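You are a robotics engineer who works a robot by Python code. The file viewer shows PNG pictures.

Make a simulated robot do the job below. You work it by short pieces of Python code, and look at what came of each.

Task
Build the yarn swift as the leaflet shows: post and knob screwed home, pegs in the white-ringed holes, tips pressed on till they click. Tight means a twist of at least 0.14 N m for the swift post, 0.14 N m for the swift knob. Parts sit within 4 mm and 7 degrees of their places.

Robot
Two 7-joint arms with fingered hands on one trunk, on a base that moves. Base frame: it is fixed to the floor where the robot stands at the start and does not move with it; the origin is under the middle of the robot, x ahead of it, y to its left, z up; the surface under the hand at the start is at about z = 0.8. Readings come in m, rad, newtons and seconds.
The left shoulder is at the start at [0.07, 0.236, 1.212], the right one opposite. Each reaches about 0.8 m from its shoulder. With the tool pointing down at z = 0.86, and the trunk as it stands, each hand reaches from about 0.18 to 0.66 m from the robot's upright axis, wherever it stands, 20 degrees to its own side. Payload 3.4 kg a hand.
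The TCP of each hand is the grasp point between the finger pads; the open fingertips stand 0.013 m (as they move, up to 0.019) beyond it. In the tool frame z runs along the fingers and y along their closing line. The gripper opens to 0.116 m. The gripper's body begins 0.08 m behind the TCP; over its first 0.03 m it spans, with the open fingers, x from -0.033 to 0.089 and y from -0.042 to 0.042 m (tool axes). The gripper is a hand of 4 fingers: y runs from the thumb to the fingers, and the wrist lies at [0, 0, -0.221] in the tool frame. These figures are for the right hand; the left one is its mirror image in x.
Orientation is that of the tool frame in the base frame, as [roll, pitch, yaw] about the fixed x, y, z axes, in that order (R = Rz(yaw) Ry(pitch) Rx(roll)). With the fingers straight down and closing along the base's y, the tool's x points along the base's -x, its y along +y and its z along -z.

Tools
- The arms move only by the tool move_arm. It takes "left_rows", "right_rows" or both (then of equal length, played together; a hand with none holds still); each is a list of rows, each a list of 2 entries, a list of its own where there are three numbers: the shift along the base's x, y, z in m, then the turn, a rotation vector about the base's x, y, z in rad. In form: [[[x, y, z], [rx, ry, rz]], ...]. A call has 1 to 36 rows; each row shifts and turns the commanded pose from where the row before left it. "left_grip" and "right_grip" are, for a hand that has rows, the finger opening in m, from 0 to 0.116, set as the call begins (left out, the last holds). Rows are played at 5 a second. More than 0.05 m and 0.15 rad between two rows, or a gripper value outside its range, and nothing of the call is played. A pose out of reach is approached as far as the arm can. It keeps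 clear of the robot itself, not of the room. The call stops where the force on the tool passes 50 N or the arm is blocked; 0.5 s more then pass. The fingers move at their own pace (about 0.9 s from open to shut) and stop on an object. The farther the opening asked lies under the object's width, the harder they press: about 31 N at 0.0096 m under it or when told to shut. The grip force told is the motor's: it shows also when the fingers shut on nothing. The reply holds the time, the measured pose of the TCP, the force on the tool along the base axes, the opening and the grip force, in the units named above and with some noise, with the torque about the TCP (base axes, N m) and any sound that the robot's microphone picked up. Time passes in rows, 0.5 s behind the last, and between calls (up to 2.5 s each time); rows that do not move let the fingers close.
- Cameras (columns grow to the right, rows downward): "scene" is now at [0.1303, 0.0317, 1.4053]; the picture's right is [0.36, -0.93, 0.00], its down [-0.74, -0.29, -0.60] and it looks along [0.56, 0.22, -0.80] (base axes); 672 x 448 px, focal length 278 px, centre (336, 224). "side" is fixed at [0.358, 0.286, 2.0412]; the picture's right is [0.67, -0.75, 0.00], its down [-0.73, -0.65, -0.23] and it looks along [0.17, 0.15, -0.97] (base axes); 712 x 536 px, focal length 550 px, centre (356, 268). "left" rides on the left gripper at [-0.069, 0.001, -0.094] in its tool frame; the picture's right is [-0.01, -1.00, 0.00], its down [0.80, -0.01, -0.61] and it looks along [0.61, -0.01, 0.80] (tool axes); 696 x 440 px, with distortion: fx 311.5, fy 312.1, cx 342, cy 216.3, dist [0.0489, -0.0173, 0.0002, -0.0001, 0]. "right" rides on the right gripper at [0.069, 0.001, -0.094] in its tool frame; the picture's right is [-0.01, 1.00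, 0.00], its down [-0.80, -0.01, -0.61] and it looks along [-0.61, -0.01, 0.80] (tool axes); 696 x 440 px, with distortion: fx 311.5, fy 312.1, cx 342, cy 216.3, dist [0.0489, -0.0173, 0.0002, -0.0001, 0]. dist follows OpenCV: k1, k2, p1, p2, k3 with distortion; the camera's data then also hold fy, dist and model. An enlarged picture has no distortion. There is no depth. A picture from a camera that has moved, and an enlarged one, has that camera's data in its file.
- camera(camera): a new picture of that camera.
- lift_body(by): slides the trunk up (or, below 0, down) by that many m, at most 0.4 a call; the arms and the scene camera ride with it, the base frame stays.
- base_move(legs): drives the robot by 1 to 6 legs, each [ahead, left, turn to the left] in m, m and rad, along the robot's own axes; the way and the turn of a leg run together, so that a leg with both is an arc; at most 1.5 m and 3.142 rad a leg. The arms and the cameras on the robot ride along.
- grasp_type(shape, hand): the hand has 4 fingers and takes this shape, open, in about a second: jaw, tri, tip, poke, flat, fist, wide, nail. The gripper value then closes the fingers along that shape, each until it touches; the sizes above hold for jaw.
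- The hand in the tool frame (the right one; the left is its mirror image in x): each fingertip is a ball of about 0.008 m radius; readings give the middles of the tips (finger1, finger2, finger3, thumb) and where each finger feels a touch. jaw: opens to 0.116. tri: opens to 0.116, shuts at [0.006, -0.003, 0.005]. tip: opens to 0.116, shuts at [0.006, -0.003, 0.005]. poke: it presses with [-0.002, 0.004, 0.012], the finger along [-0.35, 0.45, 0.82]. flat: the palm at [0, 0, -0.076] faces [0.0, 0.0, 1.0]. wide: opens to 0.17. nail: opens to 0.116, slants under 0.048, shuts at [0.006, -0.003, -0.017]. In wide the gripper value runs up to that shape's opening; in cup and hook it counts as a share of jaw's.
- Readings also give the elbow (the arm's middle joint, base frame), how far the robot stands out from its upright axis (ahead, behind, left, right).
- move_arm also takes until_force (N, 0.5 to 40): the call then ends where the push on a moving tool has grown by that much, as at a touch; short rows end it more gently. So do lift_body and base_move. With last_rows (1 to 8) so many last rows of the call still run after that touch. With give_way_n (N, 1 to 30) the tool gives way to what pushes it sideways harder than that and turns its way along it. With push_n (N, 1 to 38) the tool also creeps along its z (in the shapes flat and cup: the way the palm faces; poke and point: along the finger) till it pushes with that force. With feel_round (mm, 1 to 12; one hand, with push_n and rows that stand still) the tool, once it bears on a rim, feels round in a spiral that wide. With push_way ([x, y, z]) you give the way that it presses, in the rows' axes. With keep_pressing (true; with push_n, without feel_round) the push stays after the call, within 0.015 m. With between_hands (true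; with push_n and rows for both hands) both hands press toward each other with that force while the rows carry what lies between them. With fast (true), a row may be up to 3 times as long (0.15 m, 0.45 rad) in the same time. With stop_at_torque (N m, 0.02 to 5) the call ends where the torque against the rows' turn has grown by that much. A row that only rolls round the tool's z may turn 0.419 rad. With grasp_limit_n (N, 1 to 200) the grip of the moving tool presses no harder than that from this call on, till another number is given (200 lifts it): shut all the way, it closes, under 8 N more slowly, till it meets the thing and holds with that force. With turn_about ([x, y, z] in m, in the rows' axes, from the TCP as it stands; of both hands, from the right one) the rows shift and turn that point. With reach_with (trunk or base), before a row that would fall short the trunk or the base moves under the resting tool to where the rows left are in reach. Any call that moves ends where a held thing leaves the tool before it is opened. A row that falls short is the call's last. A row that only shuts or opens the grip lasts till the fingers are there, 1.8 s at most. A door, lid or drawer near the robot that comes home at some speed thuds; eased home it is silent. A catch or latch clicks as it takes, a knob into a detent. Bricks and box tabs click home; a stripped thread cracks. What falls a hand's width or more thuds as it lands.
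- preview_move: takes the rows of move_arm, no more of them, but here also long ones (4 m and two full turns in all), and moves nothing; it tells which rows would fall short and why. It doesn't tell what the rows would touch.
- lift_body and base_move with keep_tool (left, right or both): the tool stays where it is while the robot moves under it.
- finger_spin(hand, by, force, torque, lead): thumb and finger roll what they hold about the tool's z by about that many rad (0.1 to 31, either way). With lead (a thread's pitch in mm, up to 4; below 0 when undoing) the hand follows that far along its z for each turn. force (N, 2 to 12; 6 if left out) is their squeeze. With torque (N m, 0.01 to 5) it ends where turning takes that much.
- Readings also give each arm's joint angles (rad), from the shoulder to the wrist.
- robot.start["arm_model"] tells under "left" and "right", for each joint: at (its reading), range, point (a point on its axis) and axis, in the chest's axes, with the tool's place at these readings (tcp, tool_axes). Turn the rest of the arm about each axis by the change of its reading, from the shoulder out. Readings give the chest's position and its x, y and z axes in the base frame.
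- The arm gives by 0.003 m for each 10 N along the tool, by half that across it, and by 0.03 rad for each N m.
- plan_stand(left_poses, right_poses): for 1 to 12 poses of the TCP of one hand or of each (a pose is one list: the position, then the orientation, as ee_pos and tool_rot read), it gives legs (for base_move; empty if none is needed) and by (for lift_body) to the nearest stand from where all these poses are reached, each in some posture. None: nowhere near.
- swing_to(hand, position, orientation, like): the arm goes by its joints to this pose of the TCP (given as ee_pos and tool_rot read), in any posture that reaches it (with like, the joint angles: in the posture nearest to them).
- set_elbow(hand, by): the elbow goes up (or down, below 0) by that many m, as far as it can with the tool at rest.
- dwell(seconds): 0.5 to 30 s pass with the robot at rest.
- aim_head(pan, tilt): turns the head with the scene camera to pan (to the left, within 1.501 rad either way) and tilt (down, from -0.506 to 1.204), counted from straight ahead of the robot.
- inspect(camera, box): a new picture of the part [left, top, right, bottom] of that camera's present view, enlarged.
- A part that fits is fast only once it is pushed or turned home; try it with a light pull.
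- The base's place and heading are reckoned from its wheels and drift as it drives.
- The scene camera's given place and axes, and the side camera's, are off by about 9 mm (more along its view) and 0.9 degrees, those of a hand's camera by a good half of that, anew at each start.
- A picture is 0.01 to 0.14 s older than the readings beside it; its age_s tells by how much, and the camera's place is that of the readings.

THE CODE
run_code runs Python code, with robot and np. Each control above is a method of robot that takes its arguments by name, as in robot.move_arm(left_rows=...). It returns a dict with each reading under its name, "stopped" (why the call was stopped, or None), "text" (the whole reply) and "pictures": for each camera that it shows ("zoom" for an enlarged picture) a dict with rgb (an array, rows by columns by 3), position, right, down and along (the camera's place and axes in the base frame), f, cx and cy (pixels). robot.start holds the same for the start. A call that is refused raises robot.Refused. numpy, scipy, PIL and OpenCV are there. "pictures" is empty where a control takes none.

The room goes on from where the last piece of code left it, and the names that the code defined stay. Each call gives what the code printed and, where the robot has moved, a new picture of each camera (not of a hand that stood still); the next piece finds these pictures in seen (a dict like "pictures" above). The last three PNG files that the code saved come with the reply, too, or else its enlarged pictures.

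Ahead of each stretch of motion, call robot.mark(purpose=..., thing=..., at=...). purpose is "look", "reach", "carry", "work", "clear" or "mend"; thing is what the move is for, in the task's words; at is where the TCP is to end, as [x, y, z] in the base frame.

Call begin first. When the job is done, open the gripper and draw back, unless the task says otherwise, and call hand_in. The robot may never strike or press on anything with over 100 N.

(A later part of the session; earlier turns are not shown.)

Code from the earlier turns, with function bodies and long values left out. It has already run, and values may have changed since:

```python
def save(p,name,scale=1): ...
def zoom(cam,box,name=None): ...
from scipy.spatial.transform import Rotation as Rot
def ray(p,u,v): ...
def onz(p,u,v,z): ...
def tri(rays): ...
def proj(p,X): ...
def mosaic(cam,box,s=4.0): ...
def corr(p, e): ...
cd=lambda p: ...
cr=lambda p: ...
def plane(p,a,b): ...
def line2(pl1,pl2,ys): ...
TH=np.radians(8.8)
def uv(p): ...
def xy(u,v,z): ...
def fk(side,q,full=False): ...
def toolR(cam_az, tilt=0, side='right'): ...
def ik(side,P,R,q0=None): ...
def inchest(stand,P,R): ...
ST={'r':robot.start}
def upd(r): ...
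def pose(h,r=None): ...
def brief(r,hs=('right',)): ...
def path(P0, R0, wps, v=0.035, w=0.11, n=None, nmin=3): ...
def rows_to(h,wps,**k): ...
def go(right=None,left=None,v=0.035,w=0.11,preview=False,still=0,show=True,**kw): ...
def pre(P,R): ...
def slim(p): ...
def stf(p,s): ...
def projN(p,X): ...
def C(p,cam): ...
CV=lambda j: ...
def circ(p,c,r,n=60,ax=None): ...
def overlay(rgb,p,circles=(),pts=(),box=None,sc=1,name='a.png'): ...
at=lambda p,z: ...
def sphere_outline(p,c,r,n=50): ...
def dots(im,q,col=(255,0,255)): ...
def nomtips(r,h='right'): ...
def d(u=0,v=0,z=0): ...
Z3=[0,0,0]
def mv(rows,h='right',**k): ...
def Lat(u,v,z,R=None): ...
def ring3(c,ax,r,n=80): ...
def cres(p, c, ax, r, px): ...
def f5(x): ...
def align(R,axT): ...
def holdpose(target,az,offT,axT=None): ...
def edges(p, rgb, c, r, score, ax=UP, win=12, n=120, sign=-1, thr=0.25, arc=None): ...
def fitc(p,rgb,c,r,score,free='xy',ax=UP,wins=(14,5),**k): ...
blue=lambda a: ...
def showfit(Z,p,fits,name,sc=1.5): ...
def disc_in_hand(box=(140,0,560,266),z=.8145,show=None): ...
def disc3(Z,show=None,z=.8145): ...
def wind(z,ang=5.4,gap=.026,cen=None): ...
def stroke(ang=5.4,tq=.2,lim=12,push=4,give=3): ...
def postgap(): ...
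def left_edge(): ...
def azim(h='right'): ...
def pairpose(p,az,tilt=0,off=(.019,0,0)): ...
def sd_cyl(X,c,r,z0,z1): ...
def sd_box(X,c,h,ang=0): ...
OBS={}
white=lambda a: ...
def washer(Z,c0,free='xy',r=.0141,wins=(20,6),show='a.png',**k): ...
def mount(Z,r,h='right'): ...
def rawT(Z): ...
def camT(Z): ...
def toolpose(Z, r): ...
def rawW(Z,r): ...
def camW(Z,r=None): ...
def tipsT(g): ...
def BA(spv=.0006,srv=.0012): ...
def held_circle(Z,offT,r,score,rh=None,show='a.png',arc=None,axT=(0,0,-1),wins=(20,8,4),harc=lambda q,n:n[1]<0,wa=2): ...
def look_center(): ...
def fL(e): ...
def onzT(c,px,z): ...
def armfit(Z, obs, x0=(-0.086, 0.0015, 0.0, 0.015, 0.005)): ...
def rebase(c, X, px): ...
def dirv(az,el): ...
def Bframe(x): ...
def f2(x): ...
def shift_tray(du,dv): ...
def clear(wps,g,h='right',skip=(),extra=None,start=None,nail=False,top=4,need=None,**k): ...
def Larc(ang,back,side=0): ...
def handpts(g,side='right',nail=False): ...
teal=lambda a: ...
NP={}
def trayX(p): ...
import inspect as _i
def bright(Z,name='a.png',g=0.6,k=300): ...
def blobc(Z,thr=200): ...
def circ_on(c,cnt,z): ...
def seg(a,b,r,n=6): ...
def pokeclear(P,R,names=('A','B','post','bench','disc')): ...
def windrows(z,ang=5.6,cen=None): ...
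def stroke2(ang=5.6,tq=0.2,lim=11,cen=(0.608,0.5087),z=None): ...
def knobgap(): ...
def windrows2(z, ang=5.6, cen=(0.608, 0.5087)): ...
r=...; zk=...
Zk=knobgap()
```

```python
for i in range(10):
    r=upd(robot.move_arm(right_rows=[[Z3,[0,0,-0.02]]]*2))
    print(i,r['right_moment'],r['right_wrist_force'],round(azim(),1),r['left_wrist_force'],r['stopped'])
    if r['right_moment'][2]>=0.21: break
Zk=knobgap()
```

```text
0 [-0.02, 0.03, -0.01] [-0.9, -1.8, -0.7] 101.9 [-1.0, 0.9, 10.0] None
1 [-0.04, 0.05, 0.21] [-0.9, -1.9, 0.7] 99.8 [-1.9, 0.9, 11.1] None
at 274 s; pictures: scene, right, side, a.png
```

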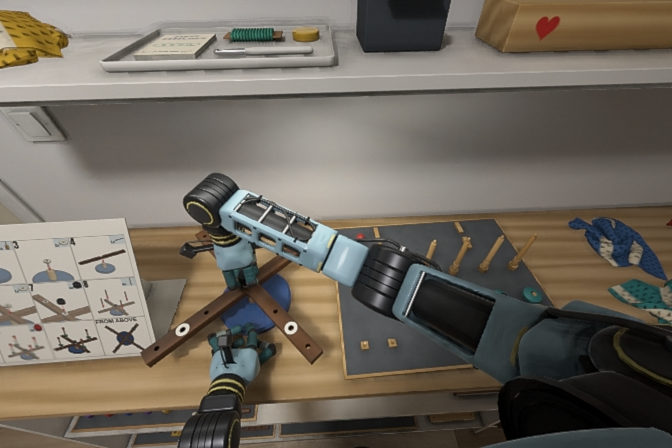

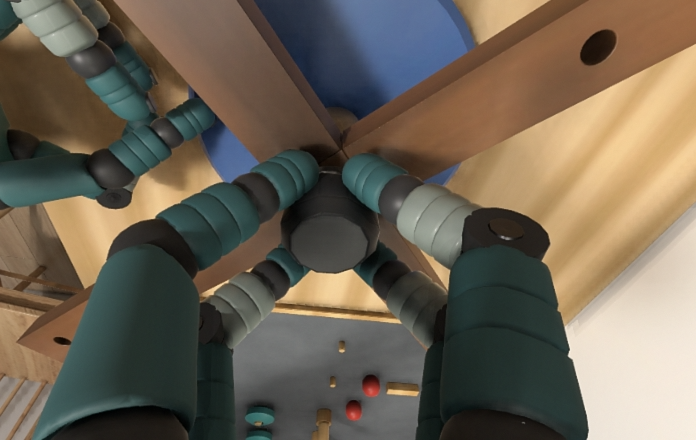

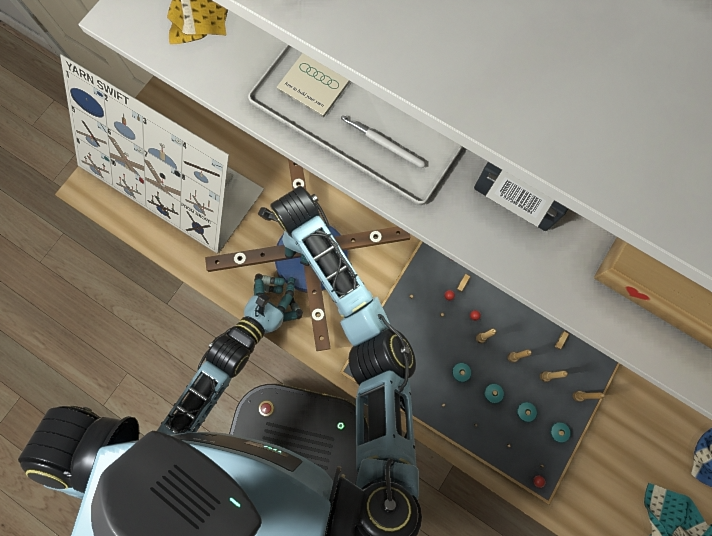

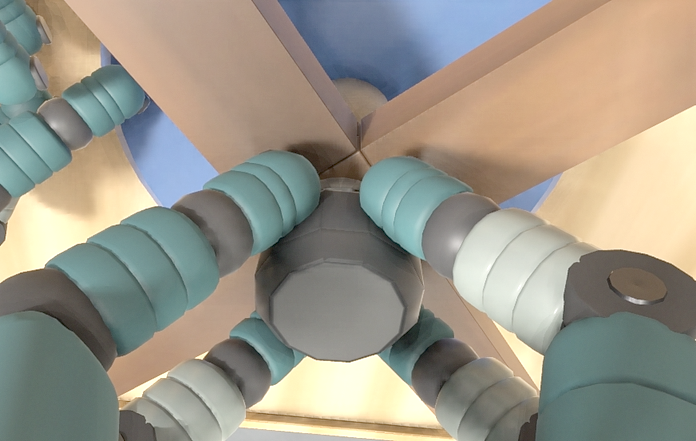

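```python
CX=np.array([0.608,0.5087]); AZ0=42.7
def hole(n,az0=None):
    a=np.radians((AZ0 if az0 is None else az0)+{'FL':0,'NL':90,'NR':180,'FR':270}[n]); return CX+0.15*np.array([np.cos(a),np.sin(a)])
print(robot.start['arm_model']['right'].keys() if isinstance(robot.start['arm_model']['right'],dict) else type(robot.start['arm_model']['right']))
am=robot.start['arm_model']['right']
try: print([j['range'] for j in am['joints']])
except Exception as e: print(am)
def tst(name,p,z,az,t):
    R=toolR(az,t); P=xy(p[0],p[1],z)-R@np.array([0,0,0.005])
    o=ik('right',P,R); print(name,az,t,[np.round(x,3) if not isinstance(x,(bool,np.bool_)) else x for x in (o if isinstance(o,tuple) else (o,))])
for az in (0,15,30): tst('P1',NP['P1'],0.903,az,90)
for az in (-15,0,15): tst('P4',NP['P4'],0.903,az,90)
for az in (42,55): tst('FL',hole('FL'),0.97,az,90)
for az in (20,35): tst('FR',hole('FR'),0.97,az,90)
for az in (65,90,115): tst('NL',hole('NL'),0.97,az,90)
for az in (55,80,100): tst('NR',hole('NR'),0.97,az,90)
```

```text
dict_keys(['at', 'range', 'point', 'axis', 'slides', 'tcp', 'tool_axes'])
{'at': [1.30149, 0.15097, -1.03707, 1.47411, 1.22313, -2.01271, -0.40038], 'range': [[-1.15192, 2.96706], [-0.40143, 2.56563], [-2.56563, 2.56563], [0.03491, 2.51327], [-2.86234, 2.86234], [-2.00713, 2.00713], [-3.00197, 3.00197]], 'point': [[0.0669, -0.1709, 0.0], [0.0669, -0.2378, -0.0001], [0.1451, -0.2501, -0.0215], [0.3351, -0.2545, -0.0583], [0.3956, -0.1803, -0.0252], [0.4678, -0.0086, 0.0636], [0.4681, -0.0085, 0.0086]], 'axis': [[0.0, -1.0, -0.0014], [-0.2636, 0.0014, -0.9646], [0.9536, -0.1501, -0.2608], [0.1532, -0.5041, 0.85], [0.3498, 0.8321, 0.4304], [0.9211, -0.3893, 0.004], [0.0048, 0.0013, -1.0]], 'slides': [False, False, False, False, False, False, False], 'tcp': [0.4689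, -0.0083, -0.1578], 'tool_axes': [[-1.0, -0.0004, -0.0048], [-0.0004, 1.0, 0.0013], [0.0048, 0.0013, -1.0]]}
P1 0 90 [np.float64(0.41), array([ 2.432, -0.295, -0.457,  0.474,  0.116, -0.93 ,  2.038]), array([[ 0.067, -0.171,  0.   ],
       [ 0.067, -0.238, -0.   ],
       [ 0.103, -0.207,  0.067],
       [ 0.164, -0.126,  0.232],
       [ 0.227, -0.097,  0.306],
       [ 0.305, -0.015,  0.478],
       [ 0.355, -0.007,  0.499]])]
P1 15 90 [np.float64(0.409), array([ 2.416, -0.265, -0.616,  0.455,  0.403, -0.837,  1.994]), array([[ 0.067, -0.171,  0.   ],
       [ 0.067, -0.238, -0.   ],
       [ 0.106, -0.207,  0.065],
       [ 0.172, -0.123,  0.226],
       [ 0.238, -0.097,  0.299],
       [ 0.326, -0.015,  0.466],
       [ 0.375,  0.   ,  0.486]])]
P1 30 90 [np.float64(0.424), array([ 2.372, -0.238, -0.767,  0.455,  0.754, -0.748,  1.899]), array([[ 0.067, -0.171,  0.   ],
       [ 0.067, -0.238, -0.   ],
       [ 0.11 , -0.207,  0.063],
       [ 0.188, -0.12 ,  0.217],
       [ 0.258, -0.097,  0.287],
       [ 0.357, -0.014,  0.447],
       [ 0.403,  0.011,  0.463]])]
P4 -15 90 [np.float64(0.365), array([ 2.413, -0.066, -0.585,  0.534,  0.151, -0.931,  1.897]), array([[ 0.067, -0.171,  0.   ],
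       [ 0.067, -0.238, -0.   ],
       [ 0.109, -0.223,  0.069],
       [ 0.184, -0.173,  0.24 ],
       [ 0.247, -0.163,  0.319],
       [ 0.329, -0.111,  0.501],
       [ 0.379, -0.115,  0.524]])]
P4 0 90 [np.float64(0.374), array([ 2.442, -0.058, -0.691,  0.455,  0.404, -0.921,  1.823]), array([[ 0.067, -0.171,  0.   ],
       [ 0.067, -0.238, -0.   ],
       [ 0.108, -0.222,  0.069],
       [ 0.181, -0.169,  0.24 ],
       [ 0.248, -0.164,  0.317],
       [ 0.341, -0.118,  0.495],
       [ 0.393, -0.116,  0.513]])]
P4 15 90 [np.float64(0.384), array([ 2.413, -0.033, -0.744,  0.455,  0.695, -0.873,  1.722]), array([[ 0.067, -0.171,  0.   ],
       [ 0.067, -0.238, -0.   ],
       [ 0.11 , -0.223,  0.068],
       [ 0.191, -0.173,  0.236],
       [ 0.26 , -0.17 ,  0.311],
       [ 0.36 , -0.127,  0.486],
       [ 0.412, -0.115,  0.501]])]
FL 42 90 [np.float64(0.689), array([ 2.598, -0.381, -1.346,  0.38 ,  1.499, -0.237,  2.226]), array([[ 0.067, -0.171,  0.   ],
       [ 0.067, -0.238, -0.   ],
       [ 0.1  , -0.207,  0.069],
       [ 0.177, -0.11 ,  0.217],
       [ 0.217, -0.063,  0.297],
       [ 0.293,  0.08 ,  0.425],
       [ 0.321,  0.118,  0.454]])]
FL 55 90 [np.float64(0.686), array([ 2.573, -0.381, -1.274,  0.407,  1.838, -0.203,  1.883]), array([[ 0.067, -0.171,  0.   ],
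       [ 0.067, -0.238, -0.   ],
       [ 0.101, -0.207,  0.068],
       [ 0.177, -0.11 ,  0.217],
       [ 0.218, -0.063,  0.297],
       [ 0.29 ,  0.081,  0.426],
       [ 0.314,  0.121,  0.455]])]
FR 20 90 [np.float64(0.576), array([ 2.605, -0.381, -1.295,  0.262,  1.395, -0.343,  2.072]), array([[ 0.067, -0.171,  0.   ],
       [ 0.067, -0.238, -0.   ],
       [ 0.101, -0.207,  0.068],
       [ 0.179, -0.11 ,  0.216],
       [ 0.221, -0.069,  0.298],
       [ 0.299,  0.064,  0.436],
       [ 0.334,  0.095,  0.465]])]
FR 35 90 [np.float64(0.571), array([ 2.598, -0.381, -1.339,  0.252,  1.682, -0.292,  1.934]), array([[ 0.067, -0.171,  0.   ],
       [ 0.067, -0.238, -0.   ],
       [ 0.101, -0.207,  0.068],
       [ 0.18 , -0.11 ,  0.216],
       [ 0.222, -0.07 ,  0.298],
       [ 0.303,  0.062,  0.435],
       [ 0.334,  0.097,  0.464]])]
NL 65 90 [np.float64(0.612), array([ 2.851, -0.381, -1.734,  0.425,  2.597, -0.125,  1.85 ]), array([[ 0.067, -0.171,  0.   ],
       [ 0.067, -0.238, -0.   ],
       [ 0.097, -0.207,  0.07 ],
       [ 0.156, -0.111,  0.227],
       [ 0.188, -0.063,  0.31 ],
       [ 0.229,  0.079,  0.454],
       [ 0.244,  0.123,  0.484]])]
NL 90 90 [np.float64(0.622), array([ 2.855, -0.381, -1.547,  0.31 ,  2.842, -0.434,  1.195]), array([[ 0.067, -0.171,  0.   ],
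       [ 0.067, -0.238, -0.   ],
       [ 0.096, -0.207,  0.07 ],
       [ 0.156, -0.11 ,  0.227],
       [ 0.184, -0.051,  0.304],
       [ 0.22 ,  0.112,  0.426],
       [ 0.229,  0.156,  0.457]])]
NL 115 90 [np.float64(0.644), array([ 2.626, -0.381, -1.06 ,  0.434,  2.842, -0.238,  0.747]), array([[ 0.067, -0.171,  0.   ],
       [ 0.067, -0.238, -0.   ],
       [ 0.114, -0.207,  0.06 ],
       [ 0.203, -0.116,  0.205],
       [ 0.236, -0.058,  0.281],
       [ 0.253,  0.089,  0.425],
       [ 0.252,  0.132,  0.46 ]])]
NR 55 90 [np.float64(0.507), array([ 2.631, -0.247, -1.274,  0.486,  1.607, -0.304,  2.199]), array([[ 0.067, -0.171,  0.   ],
       [ 0.067, -0.238, -0.   ],
       [ 0.1  , -0.207,  0.068],
       [ 0.161, -0.113,  0.226],
       [ 0.209, -0.087,  0.311],
       [ 0.273,  0.015,  0.479],
       [ 0.3  ,  0.052,  0.51 ]])]
NR 80 90 [np.float64(0.537), array([ 2.475, -0.206, -1.182,  0.455,  2.464, -0.446,  1.322]), array([[ 0.067, -0.171,  0.   ],
       [ 0.067, -0.238, -0.   ],
       [ 0.108, -0.207,  0.064],
       [ 0.189, -0.113,  0.212],
       [ 0.252, -0.095,  0.289],
       [ 0.35 , -0.01 ,  0.45 ],
       [ 0.367,  0.038,  0.472]])]
NR 100 90 [np.float64(0.512), array([ 2.674, -0.381, -0.999,  0.221,  2.763, -0.359,  1.145]), array([[ 0.067, -0.171,  0.   ],
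       [ 0.067, -0.238, -0.   ],
       [ 0.107, -0.207,  0.064],
       [ 0.181, -0.118,  0.22 ],
       [ 0.227, -0.077,  0.3  ],
       [ 0.273,  0.038,  0.465],
       [ 0.279,  0.082,  0.498]])]
at 274 s; pictures: none, as the robot has not moved
```

```python
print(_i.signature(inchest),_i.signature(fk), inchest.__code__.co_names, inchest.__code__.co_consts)
AM=robot.start['arm_model']
def chest():
    r=ST['r']; return np.array(r['chest position']),np.array(r['chest axes']).T
def toch(P,R):
    c,A=chest(); return A.T@(P-c),A.T@R
def tst(name,p,z,az,t,q0=None,off=(0,0,0.005)):
    R=toolR(az,t); P=xy(p[0],p[1],z)-R@np.array(off)
    e,q,pts=ik('right',*toch(P,R),q0)
    c,A=chest(); W=np.array([uv(c+A@x) for x in pts])
    print(name,az,t,'err %.4f'%e,np.round(q,2),'elbow',np.round(W[3],3),'wrist',np.round(W[5],3))
for az in (0,15,30): tst('P1',NP['P1'],0.903,az,90)
for az in (-15,0,15): tst('P4',NP['P4'],0.903,az,90)
for az in (42,55): tst('FL',hole('FL'),0.97,az,90)
for az in (20,35): tst('FR',hole('FR'),0.97,az,90)
for az in (65,90,115): tst('NL',hole('NL'),0.97,az,90)
for az in (55,80,100): tst('NR',hole('NR'),0.97,az,90)
```

```text
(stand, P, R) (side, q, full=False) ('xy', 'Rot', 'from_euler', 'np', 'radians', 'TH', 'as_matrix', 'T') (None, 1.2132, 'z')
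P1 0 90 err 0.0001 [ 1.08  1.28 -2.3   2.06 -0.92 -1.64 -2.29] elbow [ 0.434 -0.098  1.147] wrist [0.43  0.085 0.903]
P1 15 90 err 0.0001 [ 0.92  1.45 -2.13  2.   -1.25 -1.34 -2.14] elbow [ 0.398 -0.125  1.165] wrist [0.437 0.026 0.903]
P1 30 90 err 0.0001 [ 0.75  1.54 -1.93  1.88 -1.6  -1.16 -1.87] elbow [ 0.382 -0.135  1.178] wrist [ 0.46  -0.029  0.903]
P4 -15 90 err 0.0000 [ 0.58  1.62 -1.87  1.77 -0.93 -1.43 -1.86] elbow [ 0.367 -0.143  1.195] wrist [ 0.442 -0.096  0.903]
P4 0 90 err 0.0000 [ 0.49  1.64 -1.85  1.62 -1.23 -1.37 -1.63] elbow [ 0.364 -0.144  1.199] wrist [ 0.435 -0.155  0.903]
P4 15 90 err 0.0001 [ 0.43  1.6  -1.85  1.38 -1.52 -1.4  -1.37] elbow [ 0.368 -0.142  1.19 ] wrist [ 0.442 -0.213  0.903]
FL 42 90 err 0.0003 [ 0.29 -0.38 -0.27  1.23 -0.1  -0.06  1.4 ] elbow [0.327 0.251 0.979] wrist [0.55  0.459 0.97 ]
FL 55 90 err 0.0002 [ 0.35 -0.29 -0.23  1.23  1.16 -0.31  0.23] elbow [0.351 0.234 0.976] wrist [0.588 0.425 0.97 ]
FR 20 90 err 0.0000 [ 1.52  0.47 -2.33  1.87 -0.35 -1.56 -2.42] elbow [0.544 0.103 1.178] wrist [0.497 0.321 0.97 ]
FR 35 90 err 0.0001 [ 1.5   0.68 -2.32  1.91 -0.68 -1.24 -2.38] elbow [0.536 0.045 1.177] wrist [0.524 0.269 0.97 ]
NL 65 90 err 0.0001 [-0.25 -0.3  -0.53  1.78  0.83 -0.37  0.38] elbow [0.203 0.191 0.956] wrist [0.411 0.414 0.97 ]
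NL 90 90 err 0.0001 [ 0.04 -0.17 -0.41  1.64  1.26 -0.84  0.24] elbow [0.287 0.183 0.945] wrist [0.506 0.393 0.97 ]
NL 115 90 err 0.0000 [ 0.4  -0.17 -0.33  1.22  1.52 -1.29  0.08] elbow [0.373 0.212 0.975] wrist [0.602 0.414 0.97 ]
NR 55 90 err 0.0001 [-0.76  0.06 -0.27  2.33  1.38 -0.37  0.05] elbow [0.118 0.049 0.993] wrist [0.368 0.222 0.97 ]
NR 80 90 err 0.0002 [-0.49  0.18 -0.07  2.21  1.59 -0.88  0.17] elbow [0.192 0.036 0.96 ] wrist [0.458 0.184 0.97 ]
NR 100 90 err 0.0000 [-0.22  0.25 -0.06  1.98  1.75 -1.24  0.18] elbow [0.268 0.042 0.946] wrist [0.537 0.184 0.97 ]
at 274 s; pictures: none, as the robot has not moved
```

```python
OBS['A']=('b',np.array([0.608,0.509,0.879]),np.array([0.015,0.22,0.0095]),42.7); OBS['B']=('b',np.array([0.608,0.509,0.879]),np.array([0.015,0.22,0.0095]),132.7)
OBS['knob']=('c',(0.608,0.509),0.018,0.89,0.92)
OBS['Lhand']=('b',np.array([0.44,0.508,0.865]),np.array([0.10,0.07,0.05]),0); OBS['Lcam']=('b',np.array([0.47,0.508,0.935]),np.array([0.025,0.018,0.035]),0)
P0,R0=pose('right')
p1=NP['P1']
def pegpose(p,az,z=0.903,back=0.0):
    R=toolR(az,90); return xy(p[0],p[1],z)-R@np.array([0,0,0.005+back]),R
wps=[(at(P0,0.945),R0),(xy(0.59,0.33,0.975),toolR(50,38)),(xy(0.585,0.13,0.925),toolR(14,82)),pegpose(p1,10,0.903,0.045)]
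clear(wps[1:],0.034,start=wps[0])
go(right=wps,preview=True)
for nm,az in (('FL',48),('FR',25),('NL',85),('NR',75)):
    h=hole(nm)
    w2=wps+[pegpose(p1,10,0.903),pegpose(p1,10,0.96),pegpose((0.6,0.28),(10+az)/2,1.0),pegpose(h,az,1.0),pegpose(h,az,0.965)]
    rows=path(P0,R0,w2,v=0.1,w=0.3)
    print(nm,len(rows))
    Ps=[P0]+[p for p,_ in w2]; Rs=[R0]+[r_ for _,r_ in w2]
    rows=[[(Ps[i+1]-Ps[i]).tolist(),Rot.from_matrix(Rs[i+1]@Rs[i].T).as_rotvec().tolist()] for i in range(len(w2))]
    print(robot.preview_move(right_rows=rows)['text'])
```

```text
23 rows; [('knob', 16, 'tip', 1), ('s1', 27, 'box', 23), ('tray', 32, 'box', 23), ('pin', 33, 'tip', 1)]
24 right hand would fall short: row 14, 15, 16, 17, 18, 19, 20, 21, 22 (row 14: joint 4 at its end (1 is at the shoulder); short by 0.014 m and 0.07 rad; another posture of the arm reaches the last pose; with reach_with the robot looks for a place from which the rows are in reach)
right fingertips at the last pose, as now bent (base frame): [[0.596, 0.158, 0.924], [0.596, 0.158, 0.886], [0.588, 0.182, 0.886], [0.588, 0.181, 0.925]]
FL 43
right hand would fall short: row 3, 4, 5, 6, 7, 8 (row 3: joint 4 at its end (1 is at the shoulder); short by 0.177 m and 0.838 rad; another posture of the arm reaches the last pose; with reach_with the robot looks for a place from which the rows are in reach)
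right fingertips at the last pose, as now bent (base frame): [[0.626, 0.706, 0.986], [0.626, 0.706, 0.948], [0.605, 0.719, 0.948], [0.606, 0.719, 0.987]]
FR 38
right hand would fall short: row 3, 4, 5, 6, 7, 8 (row 3: joint 4 at its end (1 is at the shoulder); short by 0.177 m and 0.838 rad; another posture of the arm reaches the last pose; with reach_with the robot looks for a place from which the rows are in reach)
right fingertips at the last pose, as now bent (base frame): [[0.646, 0.492, 0.986], [0.646, 0.492, 0.948], [0.632, 0.513, 0.948], [0.633, 0.512, 0.987]]
NL 43
right hand would fall short: row 3, 4, 5, 6, 7 (row 3: joint 4 at its end (1 is at the shoulder); short by 0.177 m and 0.838 rad; another posture of the arm reaches the last pose; with reach_with the robot looks for a place from which the rows are in reach)
right fingertips at the last pose, as now bent (base frame): [[0.419, 0.689, 0.986], [0.419, 0.689, 0.948], [0.394, 0.687, 0.948], [0.395, 0.687, 0.987]]
NR 37
right hand would fall short: row 3, 4, 5, 6, 7, 8 (row 3: joint 4 at its end (1 is at the shoulder); short by 0.177 m and 0.838 rad; another posture of the arm reaches the last pose; with reach_with the robot looks for a place from which the rows are in reach)
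right fingertips at the last pose, as now bent (base frame): [[0.442, 0.476, 0.986], [0.442, 0.476, 0.948], [0.417, 0.478, 0.948], [0.418, 0.478, 0.987]]
at 274 s; pictures: scene, side
```

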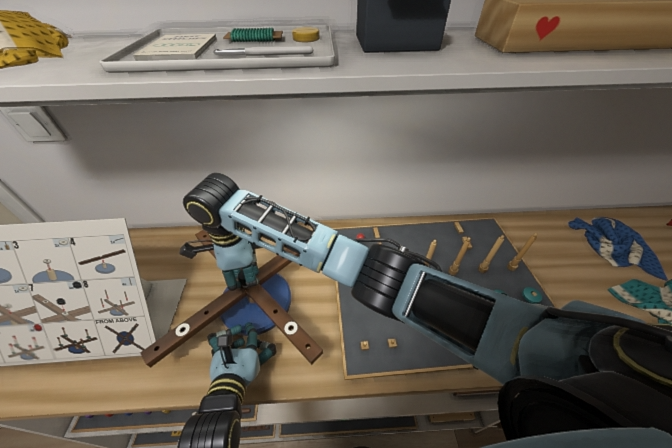

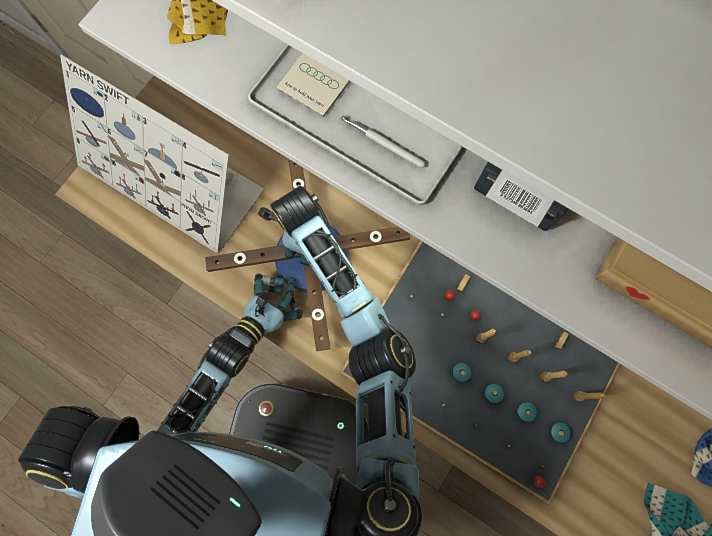

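```python
def emu(wps,dz=0,du=0,dv=0,quiet=False):
    P0,R0=pose('right'); D=xy(du,dv,dz)
    W=[(P0-D,R0)]+[(p-D,r_) for p,r_ in wps]
    Ps=[P0]+[p for p,_ in W]; Rs=[R0]+[r_ for _,r_ in W]
    rows=[[(Ps[i+1]-Ps[i]).tolist(),Rot.from_matrix(Rs[i+1]@Rs[i].T).as_rotvec().tolist()] for i in range(len(W))]
    t=robot.preview_move(right_rows=rows)['text'].split('\n')[0]
    return t[:170]
def pegcycle(pn,azp,hn,az):
    p=NP[pn]; h=hole(hn)
    return [(at(P0,0.945),R0),(xy(0.61,0.33,0.96),toolR(45,38)),(xy(0.605,0.14,0.915),toolR(14,82)),pegpose(p,azp,0.903,0.04),pegpose(p,azp,0.903),pegpose(p,azp,0.935),pegpose((0.64,0.26),(azp+az)/2,0.995),pegpose(h,az,0.995),pegpose(h,az,0.965),pegpose(h,az,0.965,0.04),pegpose((0.62,0.26),(azp+az)/2,0.97),pegpose(p,azp,0.903,0.04)]
for dz,du in ((0.06,0),(0.10,0),(0.14,0),(0.05,-0.05),(0,-0.08)):
    print(dz,du)
    for c_ in (('P1',10,'FL',48),('P2',5,'FR',25),('P3',0,'NL',85),('P4',-5,'NR',80)):
        print('  ',c_,emu(pegcycle(*c_),dz,du))
```

```text
0.06 0
   ('P1', 10, 'FL', 48) right hand would fall short: row 9, 10 (row 9: the arm would meet the robot's body; short by 0.025 m and 0.017 rad; another posture of the arm reaches the last pose; with
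   ('P2', 5, 'FR', 25) right hand would fall short: row 9 (row 9: the arm would meet the robot's body; short by 0.154 m and 0.175 rad; another posture of the arm reaches the last pose; with rea
   ('P3', 0, 'NL', 85) every row is in reach
   ('P4', -5, 'NR', 80) every row is in reach
0.1 0
   ('P1', 10, 'FL', 48) every row is in reach
   ('P2', 5, 'FR', 25) every row is in reach
   ('P3', 0, 'NL', 85) every row is in reach
   ('P4', -5, 'NR', 80) every row is in reach
0.14 0
   ('P1', 10, 'FL', 48) right hand would fall short: row 10 (row 10: the arm is stretched; short by 0.009 m and 0.0 rad; another posture of the arm reaches the last pose; with reach_with the rob
   ('P2', 5, 'FR', 25) every row is in reach
   ('P3', 0, 'NL', 85) right hand would fall short: row 9, 10 (row 9: the arm would meet the other arm; short by 0.014 m and 0.017 rad; another posture of the arm reaches the last pose; with re
   ('P4', -5, 'NR', 80) every row is in reach
0.05 -0.05
   ('P1', 10, 'FL', 48) every row is in reach
   ('P2', 5, 'FR', 25) every row is in reach
   ('P3', 0, 'NL', 85) every row is in reach
   ('P4', -5, 'NR', 80) every row is in reach
0 -0.08
   ('P1', 10, 'FL', 48) every row is in reach
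   ('P2', 5, 'FR', 25) every row is in reach
   ('P3', 0, 'NL', 85) every row is in reach
   ('P4', -5, 'NR', 80) every row is in reach
at 274 s; pictures: scene, side
```

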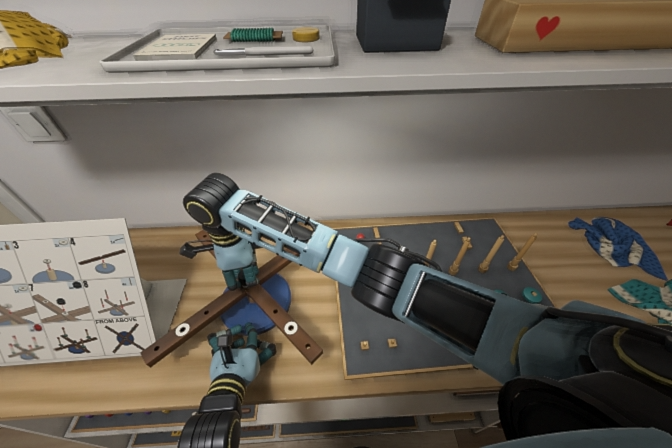

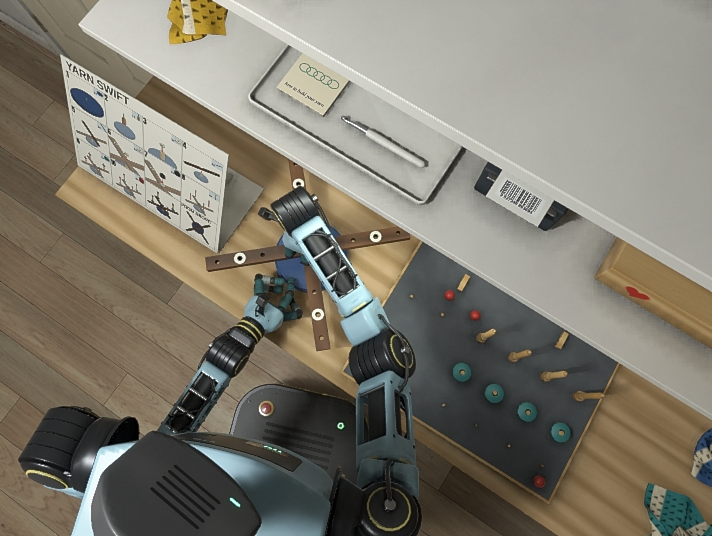

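```python
def lowpair(p,z,az,t): 
    R=toolR(az,t); return xy(p[0],p[1],z)-R@np.array([-0.019,0,0.005]),R
def smallcycle(pn,azp,hn,az,t,zlow):
    p=NP[pn]; h=hole(hn)
    return [(at(P0,0.96),R0),lowpair((0.58,0.28),0.97,(azp+az)/2,t),lowpair(p,0.88,azp,t),lowpair(p,0.816,azp,t),lowpair(p,0.90,azp,t),lowpair((0.58,0.28),1.01,(azp+az)/2,t),lowpair(h,1.025,az,t),lowpair(h,zlow,az,t),lowpair(h,1.03,az,t),lowpair((0.58,0.28),1.01,(azp+az)/2,t)]
for dz,du in ((0.10,0),(0.05,-0.05),(0,-0.08)):
    print(dz,du)
    for c_ in (('G1',10,'FL',48,45,0.90),('G2',0,'FR',25,45,0.90),('G3',-10,'NL',80,45,0.90),('G4',-20,'NR',80,45,0.90),('T1',15,'FL',48,45,1.0),('T3',30,'NL',80,45,1.0),('T4',-30,'NR',80,35,1.0)):
        print('  ',c_,emu(smallcycle(*c_),dz,du))
```

```text
0.1 0
   ('G1', 10, 'FL', 48, 45, 0.9) every row is in reach
   ('G2', 0, 'FR', 25, 45, 0.9) right hand would fall short: row 7 (row 7: joint 4 at its end (1 is at the shoulder); short by 0.129 m and 0.105 rad; another posture of the arm reaches the last pose; wi
   ('G3', -10, 'NL', 80, 45, 0.9) right hand would fall short: row 7, 8, 9 (row 7: joint 4 at its end (1 is at the shoulder); short by 0.143 m and 0.297 rad; another posture of the arm reaches the last po
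   ('G4', -20, 'NR', 80, 45, 0.9) right hand would fall short: row 7, 8 (row 7: joint 4 at its end (1 is at the shoulder); short by 0.18 m and 0.332 rad; another posture of the arm reaches the last pose; 
   ('T1', 15, 'FL', 48, 45, 1.0) every row is in reach
   ('T3', 30, 'NL', 80, 45, 1.0) every row is in reach
   ('T4', -30, 'NR', 80, 35, 1.0) right hand would fall short: row 4, 7, 8, 9, 10, 11 (row 4: joint 4 at its end (1 is at the shoulder); short by 0.363 m and 0.716 rad; another posture of the arm reaches 
0.05 -0.05
   ('G1', 10, 'FL', 48, 45, 0.9) right hand would fall short: row 9 (row 9: the arm is stretched; short by 0.009 m and 0.0 rad; another posture of the arm reaches the last pose; with reach_with the robot
   ('G2', 0, 'FR', 25, 45, 0.9) every row is in reach
   ('G3', -10, 'NL', 80, 45, 0.9) every row is in reach
   ('G4', -20, 'NR', 80, 45, 0.9) every row is in reach
   ('T1', 15, 'FL', 48, 45, 1.0) every row is in reach
   ('T3', 30, 'NL', 80, 45, 1.0) every row is in reach
   ('T4', -30, 'NR', 80, 35, 1.0) right hand would fall short: row 4, 7, 8, 9, 10, 11 (row 4: joint 4 at its end (1 is at the shoulder); short by 0.291 m and 0.593 rad; another posture of the arm reaches 
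0 -0.08
   ('G1', 10, 'FL', 48, 45, 0.9) right hand would fall short: row 9, 10 (row 9: the arm is stretched; short by 0.05 m and 0.0 rad; another posture of the arm reaches the last pose; with reach_with the ro
   ('G2', 0, 'FR', 25, 45, 0.9) every row is in reach
   ('G3', -10, 'NL', 80, 45, 0.9) every row is in reach
   ('G4', -20, 'NR', 80, 45, 0.9) every row is in reach
   ('T1', 15, 'FL', 48, 45, 1.0) every row is in reach
   ('T3', 30, 'NL', 80, 45, 1.0) every row is in reach
   ('T4', -30, 'NR', 80, 35, 1.0) right hand would fall short: row 7 (row 7: joint 4 at its end (1 is at the shoulder); short by 0.306 m and 0.593 rad; another posture of the arm reaches the last pose; wi
at 274 s; pictures: scene, side
```

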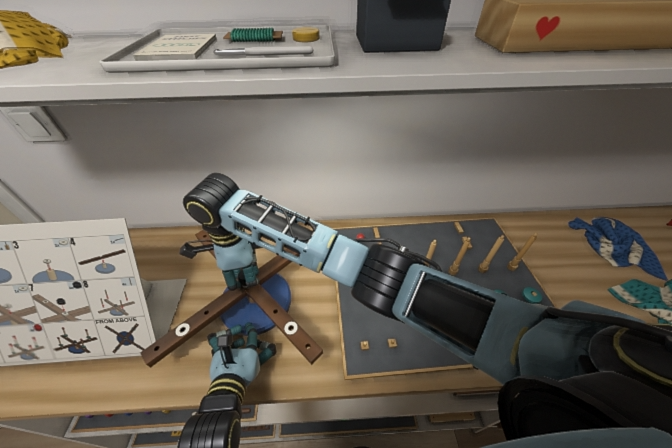

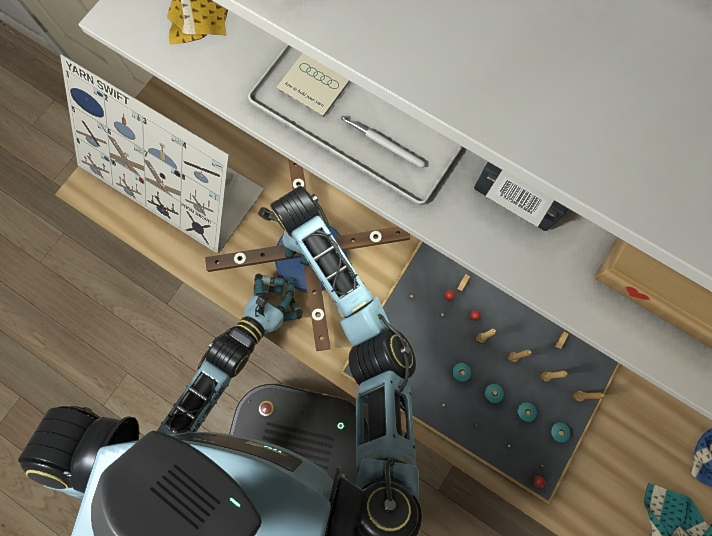

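```python
P0,R0=pose('right')
robot.mark(purpose='clear',thing='swift knob',at=at(P0,0.947).tolist())
r=mv([[Z3,Z3],[[0,0,0.004],Z3],[[0,0,0.012],Z3],[[0,0,0.015],Z3],[[0,0,0.009],Z3]],right_grip=0.036)
Zk=zoom('right',[200,20,470,280],'a.png'); bright(Zk)
robot.mark(purpose='reach',thing='first peg',at=pegpose(NP['P1'],10)[0].tolist())
r=upd(robot.lift_body(by=0.10,keep_tool='both')); brief(r,('right','left')); print(r['chest position'])
```

```text
t 276.6 stopped: None
right uv [0.6093 0.5093 0.9488] z_ax [ 0.0035  0.0006 -1.    ] x_ax [-0.1668  0.986   0.    ] F [0.1, 0.3, -0.6] M [-0.02, 0.01, 0.0] gap 0.037 gf 0.0 
   q [1.007, -0.099, -0.796, 1.148, 0.649, -1.93, 1.016] elbow [0.4811 0.2438 1.086 ]
  > left_touch: [-, -, -, [0.0063, -0.0022, 0.0129]]
  > right joints allow a turn about the tool's z of: [2.094, -4.189]
t 279.0 stopped: None
right uv [0.6097 0.5076 0.9489] z_ax [ 0.0014  0.0013 -1.    ] x_ax [-0.1668  0.986   0.001 ] F [0.3, -0.2, 0.2] M [0.02, 0.02, -0.03] gap 0.037 gf 0.1 
   q [0.899, -0.094, -0.883, 1.007, 0.607, -1.696, 0.97] elbow [0.4645 0.2397 1.1547]
left uv [0.5289 0.5057 0.833 ] z_ax [ 0.9168 -0.0038 -0.3993] x_ax [-0.3993  0.0028 -0.9168] F [0.7, -2.1, 7.9] M [-0.06, -0.06, -0.04] gap 0.0 gf 0.1 
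   q [-0.38, -0.047, -0.337, 1.59, -0.15, -0.084, 1.545] elbow [0.0447 0.5102 1.0463]
  > left_touch: [-, -, -, [0.0051, -0.0031, 0.0124]]
[0.0766, 0.3291, 1.3087]
at 279 s; pictures: scene, right, side, a.png
```

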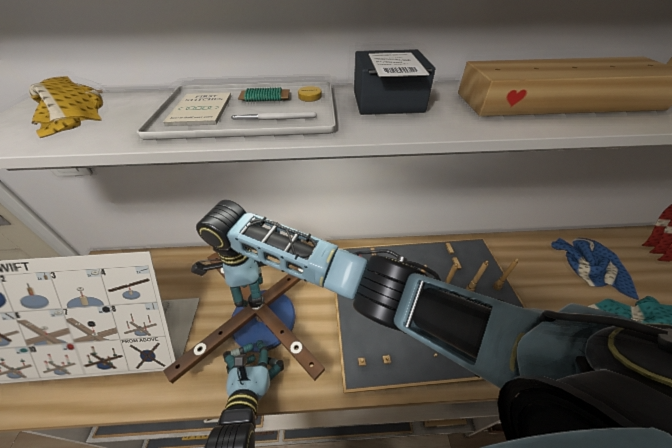

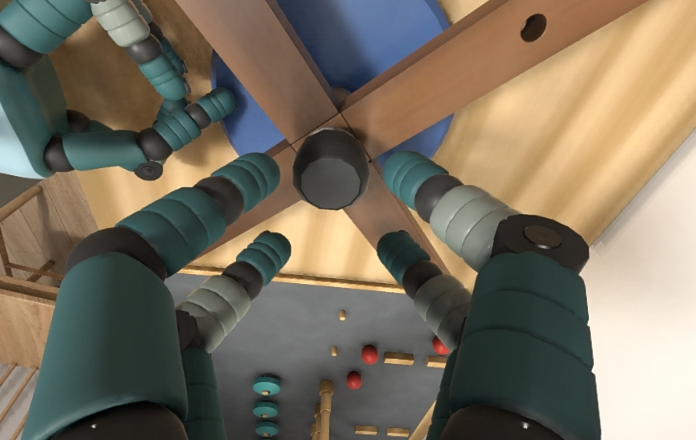

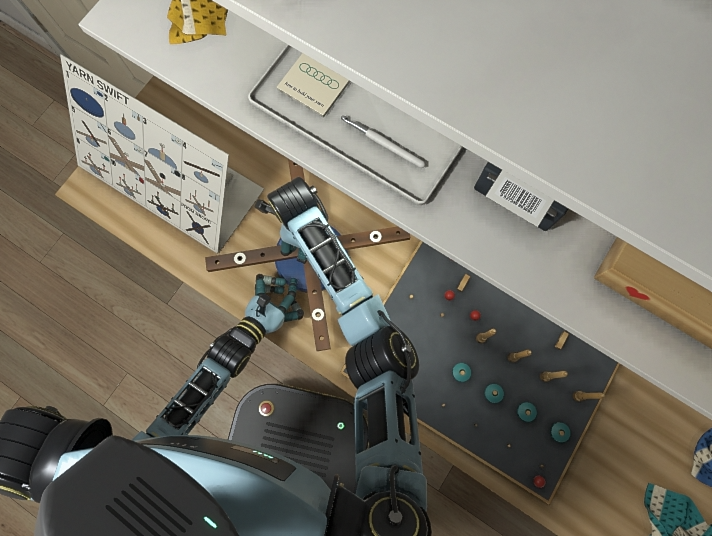

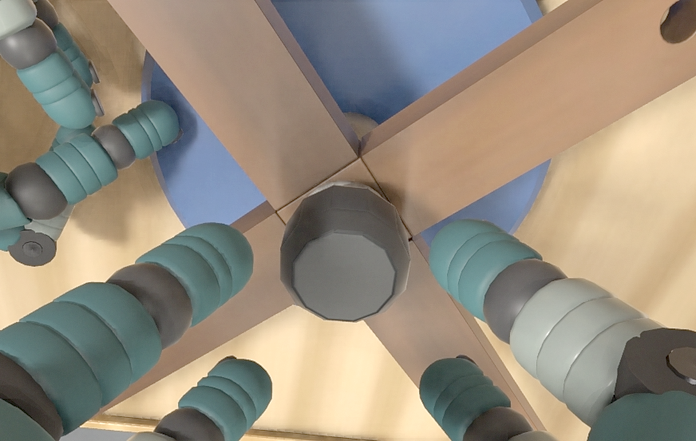

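```python
P0,R0=pose('right')
wps=[(xy(0.605,0.42,0.965),toolR(75,18)),(xy(0.605,0.27,0.95),toolR(35,52)),(xy(0.605,0.14,0.915),toolR(14,83)),pegpose(NP['P1'],10,0.903,0.04)]
clear(wps,0.036)
pv=robot.preview_move(right_rows=path(P0,R0,wps))['text'].split('\n')[0]; print(pv)
assert 'every row' in pv
r=go(right=wps)
Zp=zoom('right',[200,100,480,440],'a.png')
```

```text
23 rows; [('knob', 19, 'tip', 1), ('P1', 21, 'tip', 22), ('s1', 27, 'box', 23), ('tray', 32, 'box', 23)]
every row is in reach
t 284.8 stopped: None
right uv [0.6105 0.0784 0.9024] z_ax [ 0.9852  0.1712 -0.0003] x_ax [ 0.0006 -0.0017  1.    ] F [0.2, 0.6, -0.3] M [0.0, 0.01, 0.0] gap 0.0369 gf 0.1 
   q [-0.665, 0.059, 0.293, 1.665, -0.037, 0.545, 1.827] elbow [0.143  0.0415 1.0776]
  > left_touch: [-, -, -, [0.0058, -0.0016, 0.012]]
  > right joints allow a turn about the tool's z of: [1.92, -1.571]
at 285 s; pictures: scene, right, side, a.png
```

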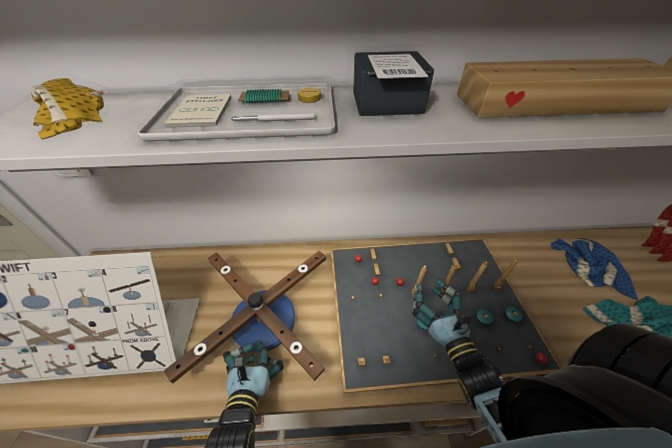

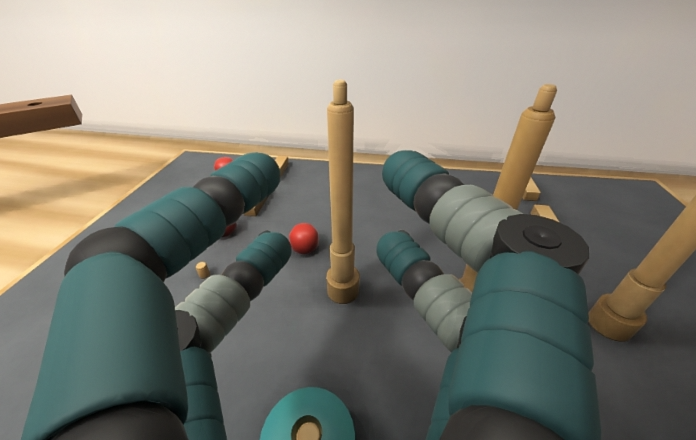

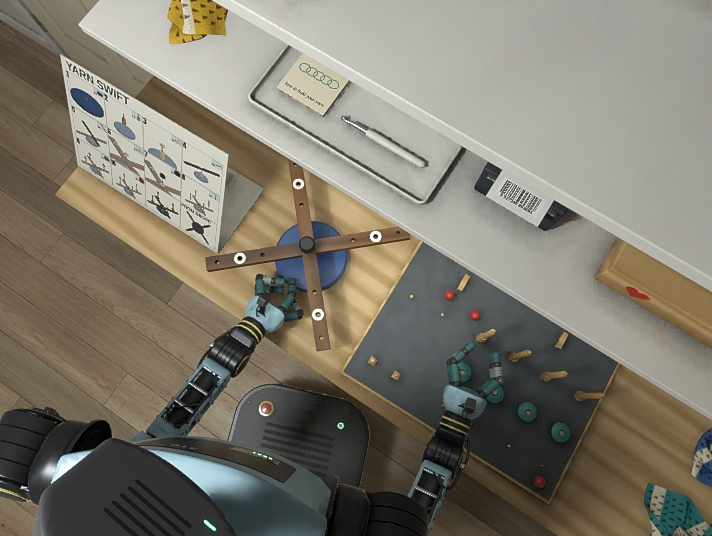

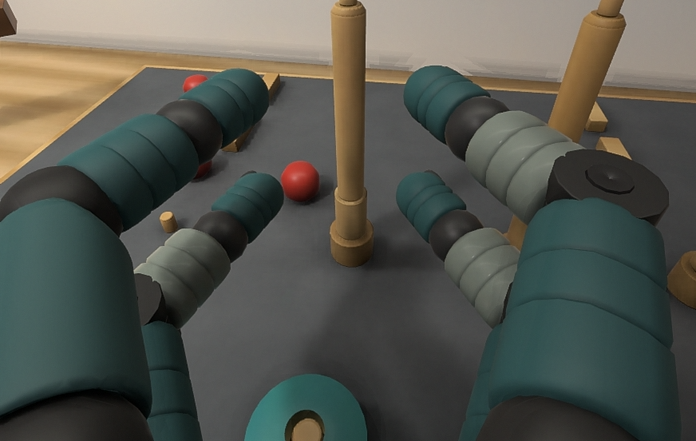

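```python
Zt=zoom('right',[290,70,400,140],'a.png'); Zf=zoom('right',[280,215,400,315],'b.png'); Zg=zoom('right',[245,375,370,440],'c.png')
```

```text
at 285 s; pictures: a.png, b.png, c.png
```

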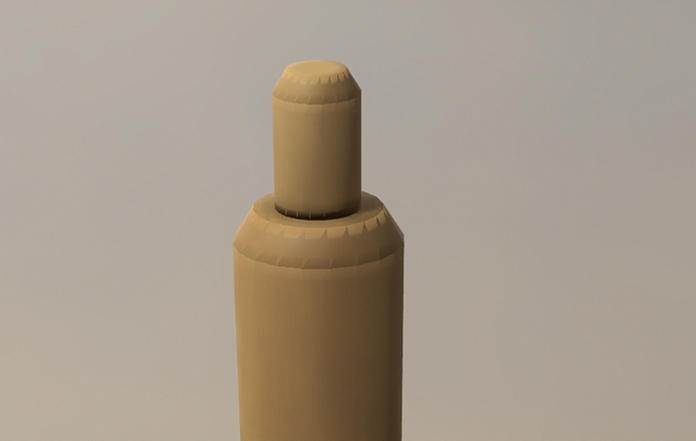

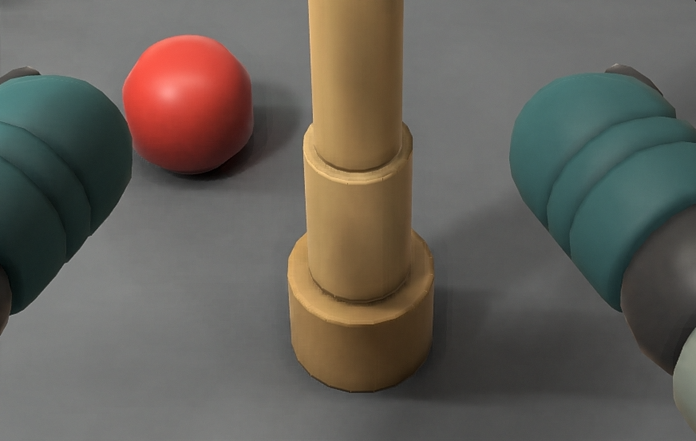

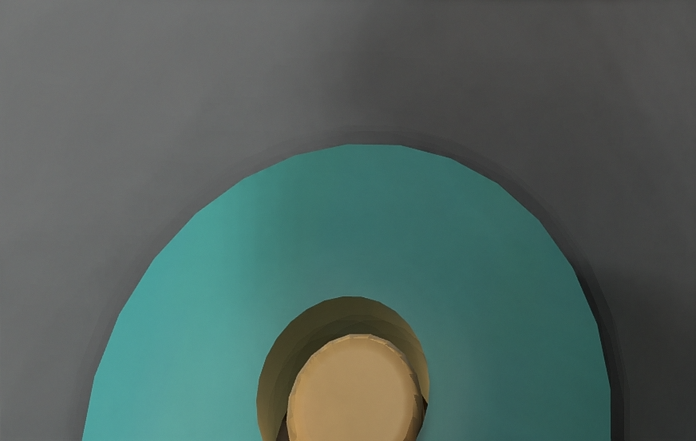

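```python
ct,cf=camW(Zt),camW(Zf)
print('cup bottom near edge',np.round(uv(onz(cf,361,392,0.807)),4),' L/R',np.round(uv(onz(cf,290,340,0.807)),4),np.round(uv(onz(cf,432,340,0.807)),4))
def onvert(c,px,py,P):
    o,dv=ray(c,px,py); t=((P[:2]-o[:2])@dv[:2])/(dv[:2]@dv[:2]); X=o+t*dv; return X
Pp=xy(NP['P1'][0],NP['P1'][1],0.9)
for nm,c_,p in (('top',ct,(317,69)),('shoulder',ct,(317,211)),('collar top',cf,(358,148)),('cup top',cf,(361,273)),('cup bottom',cf,(361,340))):
    print(nm,np.round(uv(onvert(c_,*p,Pp)),4))
def width(c,pl,pr,P):
    a,b=onvert(c,*pl,P),onvert(c,*pr,P); return np.linalg.norm(a-b)
print('shaft',width(ct,(234,245),(404,245),Pp),'pin',width(ct,(273,110),(361,110),Pp),'collar',width(cf,(303,150),(413,150),Pp),'cup',width(cf,(288,275),(434,275),Pp),'shaft low',width(cf,(313,100),(402,100),Pp))
Za=zoom('side',[465,315,545,375],'a.png'); Zb=zoom('scene',[390,250,480,310],'b.png')
```

```text
cup bottom near edge [0.6473 0.0811 0.807 ]  L/R [0.655  0.0936 0.807 ] [0.6587 0.0721 0.807 ]
top [0.6564 0.0826 0.9423]
shoulder [0.6564 0.0827 0.9331]
collar top [0.6564 0.0827 0.8477]
cup top [0.6564 0.0826 0.8227]
cup bottom [0.6564 0.0827 0.8075]
shaft 0.011742585206871322 pin 0.005845329146330932 collar 0.01488113899257226 cup 0.021287397962937417 shaft low 0.011702569890356956
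at 285 s; pictures: a.png, b.png
```

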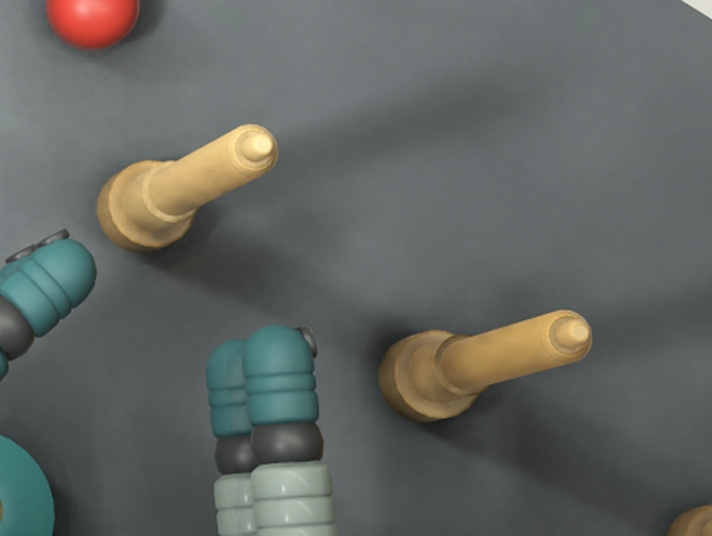

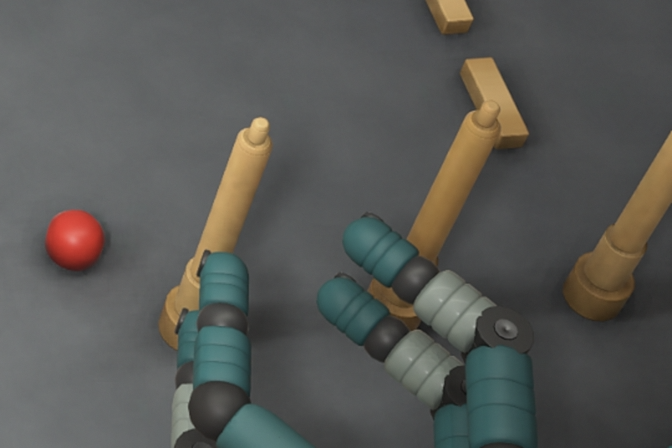

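```python
ca=C(Za,'side'); P0,R0=pose('right')
f_s=onz(ca,281,360,0.921); f_t=P0+R0@np.array([0.019,0.0265,0.005]); print('side offset',np.round(uv(f_t-f_s),4))
print('peg by side rel. finger',np.round(uv(onz(ca,259,147,0.941)+f_t-f_s),4), np.round(uv(onz(ca,572,329,0.941)+f_t-f_s),4))
pg=np.array([0.6572,0.0828])
r=go(right=[pegpose(pg,10,0.904)],v=0.015)
Za=zoom('side',[465,305,525,350],'a.png'); Zt=zoom('right',[230,60,440,360],'b.png')
```

```text
side offset [-0.0008  0.0002  0.0004]
peg by side rel. finger [0.6548 0.084  0.9414] [0.6572 0.0053 0.9414]
t 286.6 stopped: None
right uv [0.6533 0.0822 0.9049] z_ax [ 0.9852  0.1712 -0.0012] x_ax [ 0.0014 -0.0011  1.    ] F [0.3, 0.6, 0.5] M [0.02, 0.01, -0.01] gap 0.0369 gf 0.1 
   q [-0.548, 0.106, 0.284, 1.606, -0.026, 0.478, 1.829] elbow [0.1754 0.0419 1.0645]
  > left_touch: [-, -, -, [0.0054, -0.002, 0.012]]
  > right joints allow a turn about the tool's z of: [1.92, -2.269]
at 287 s; pictures: scene, right, side, a.png, b.png
```

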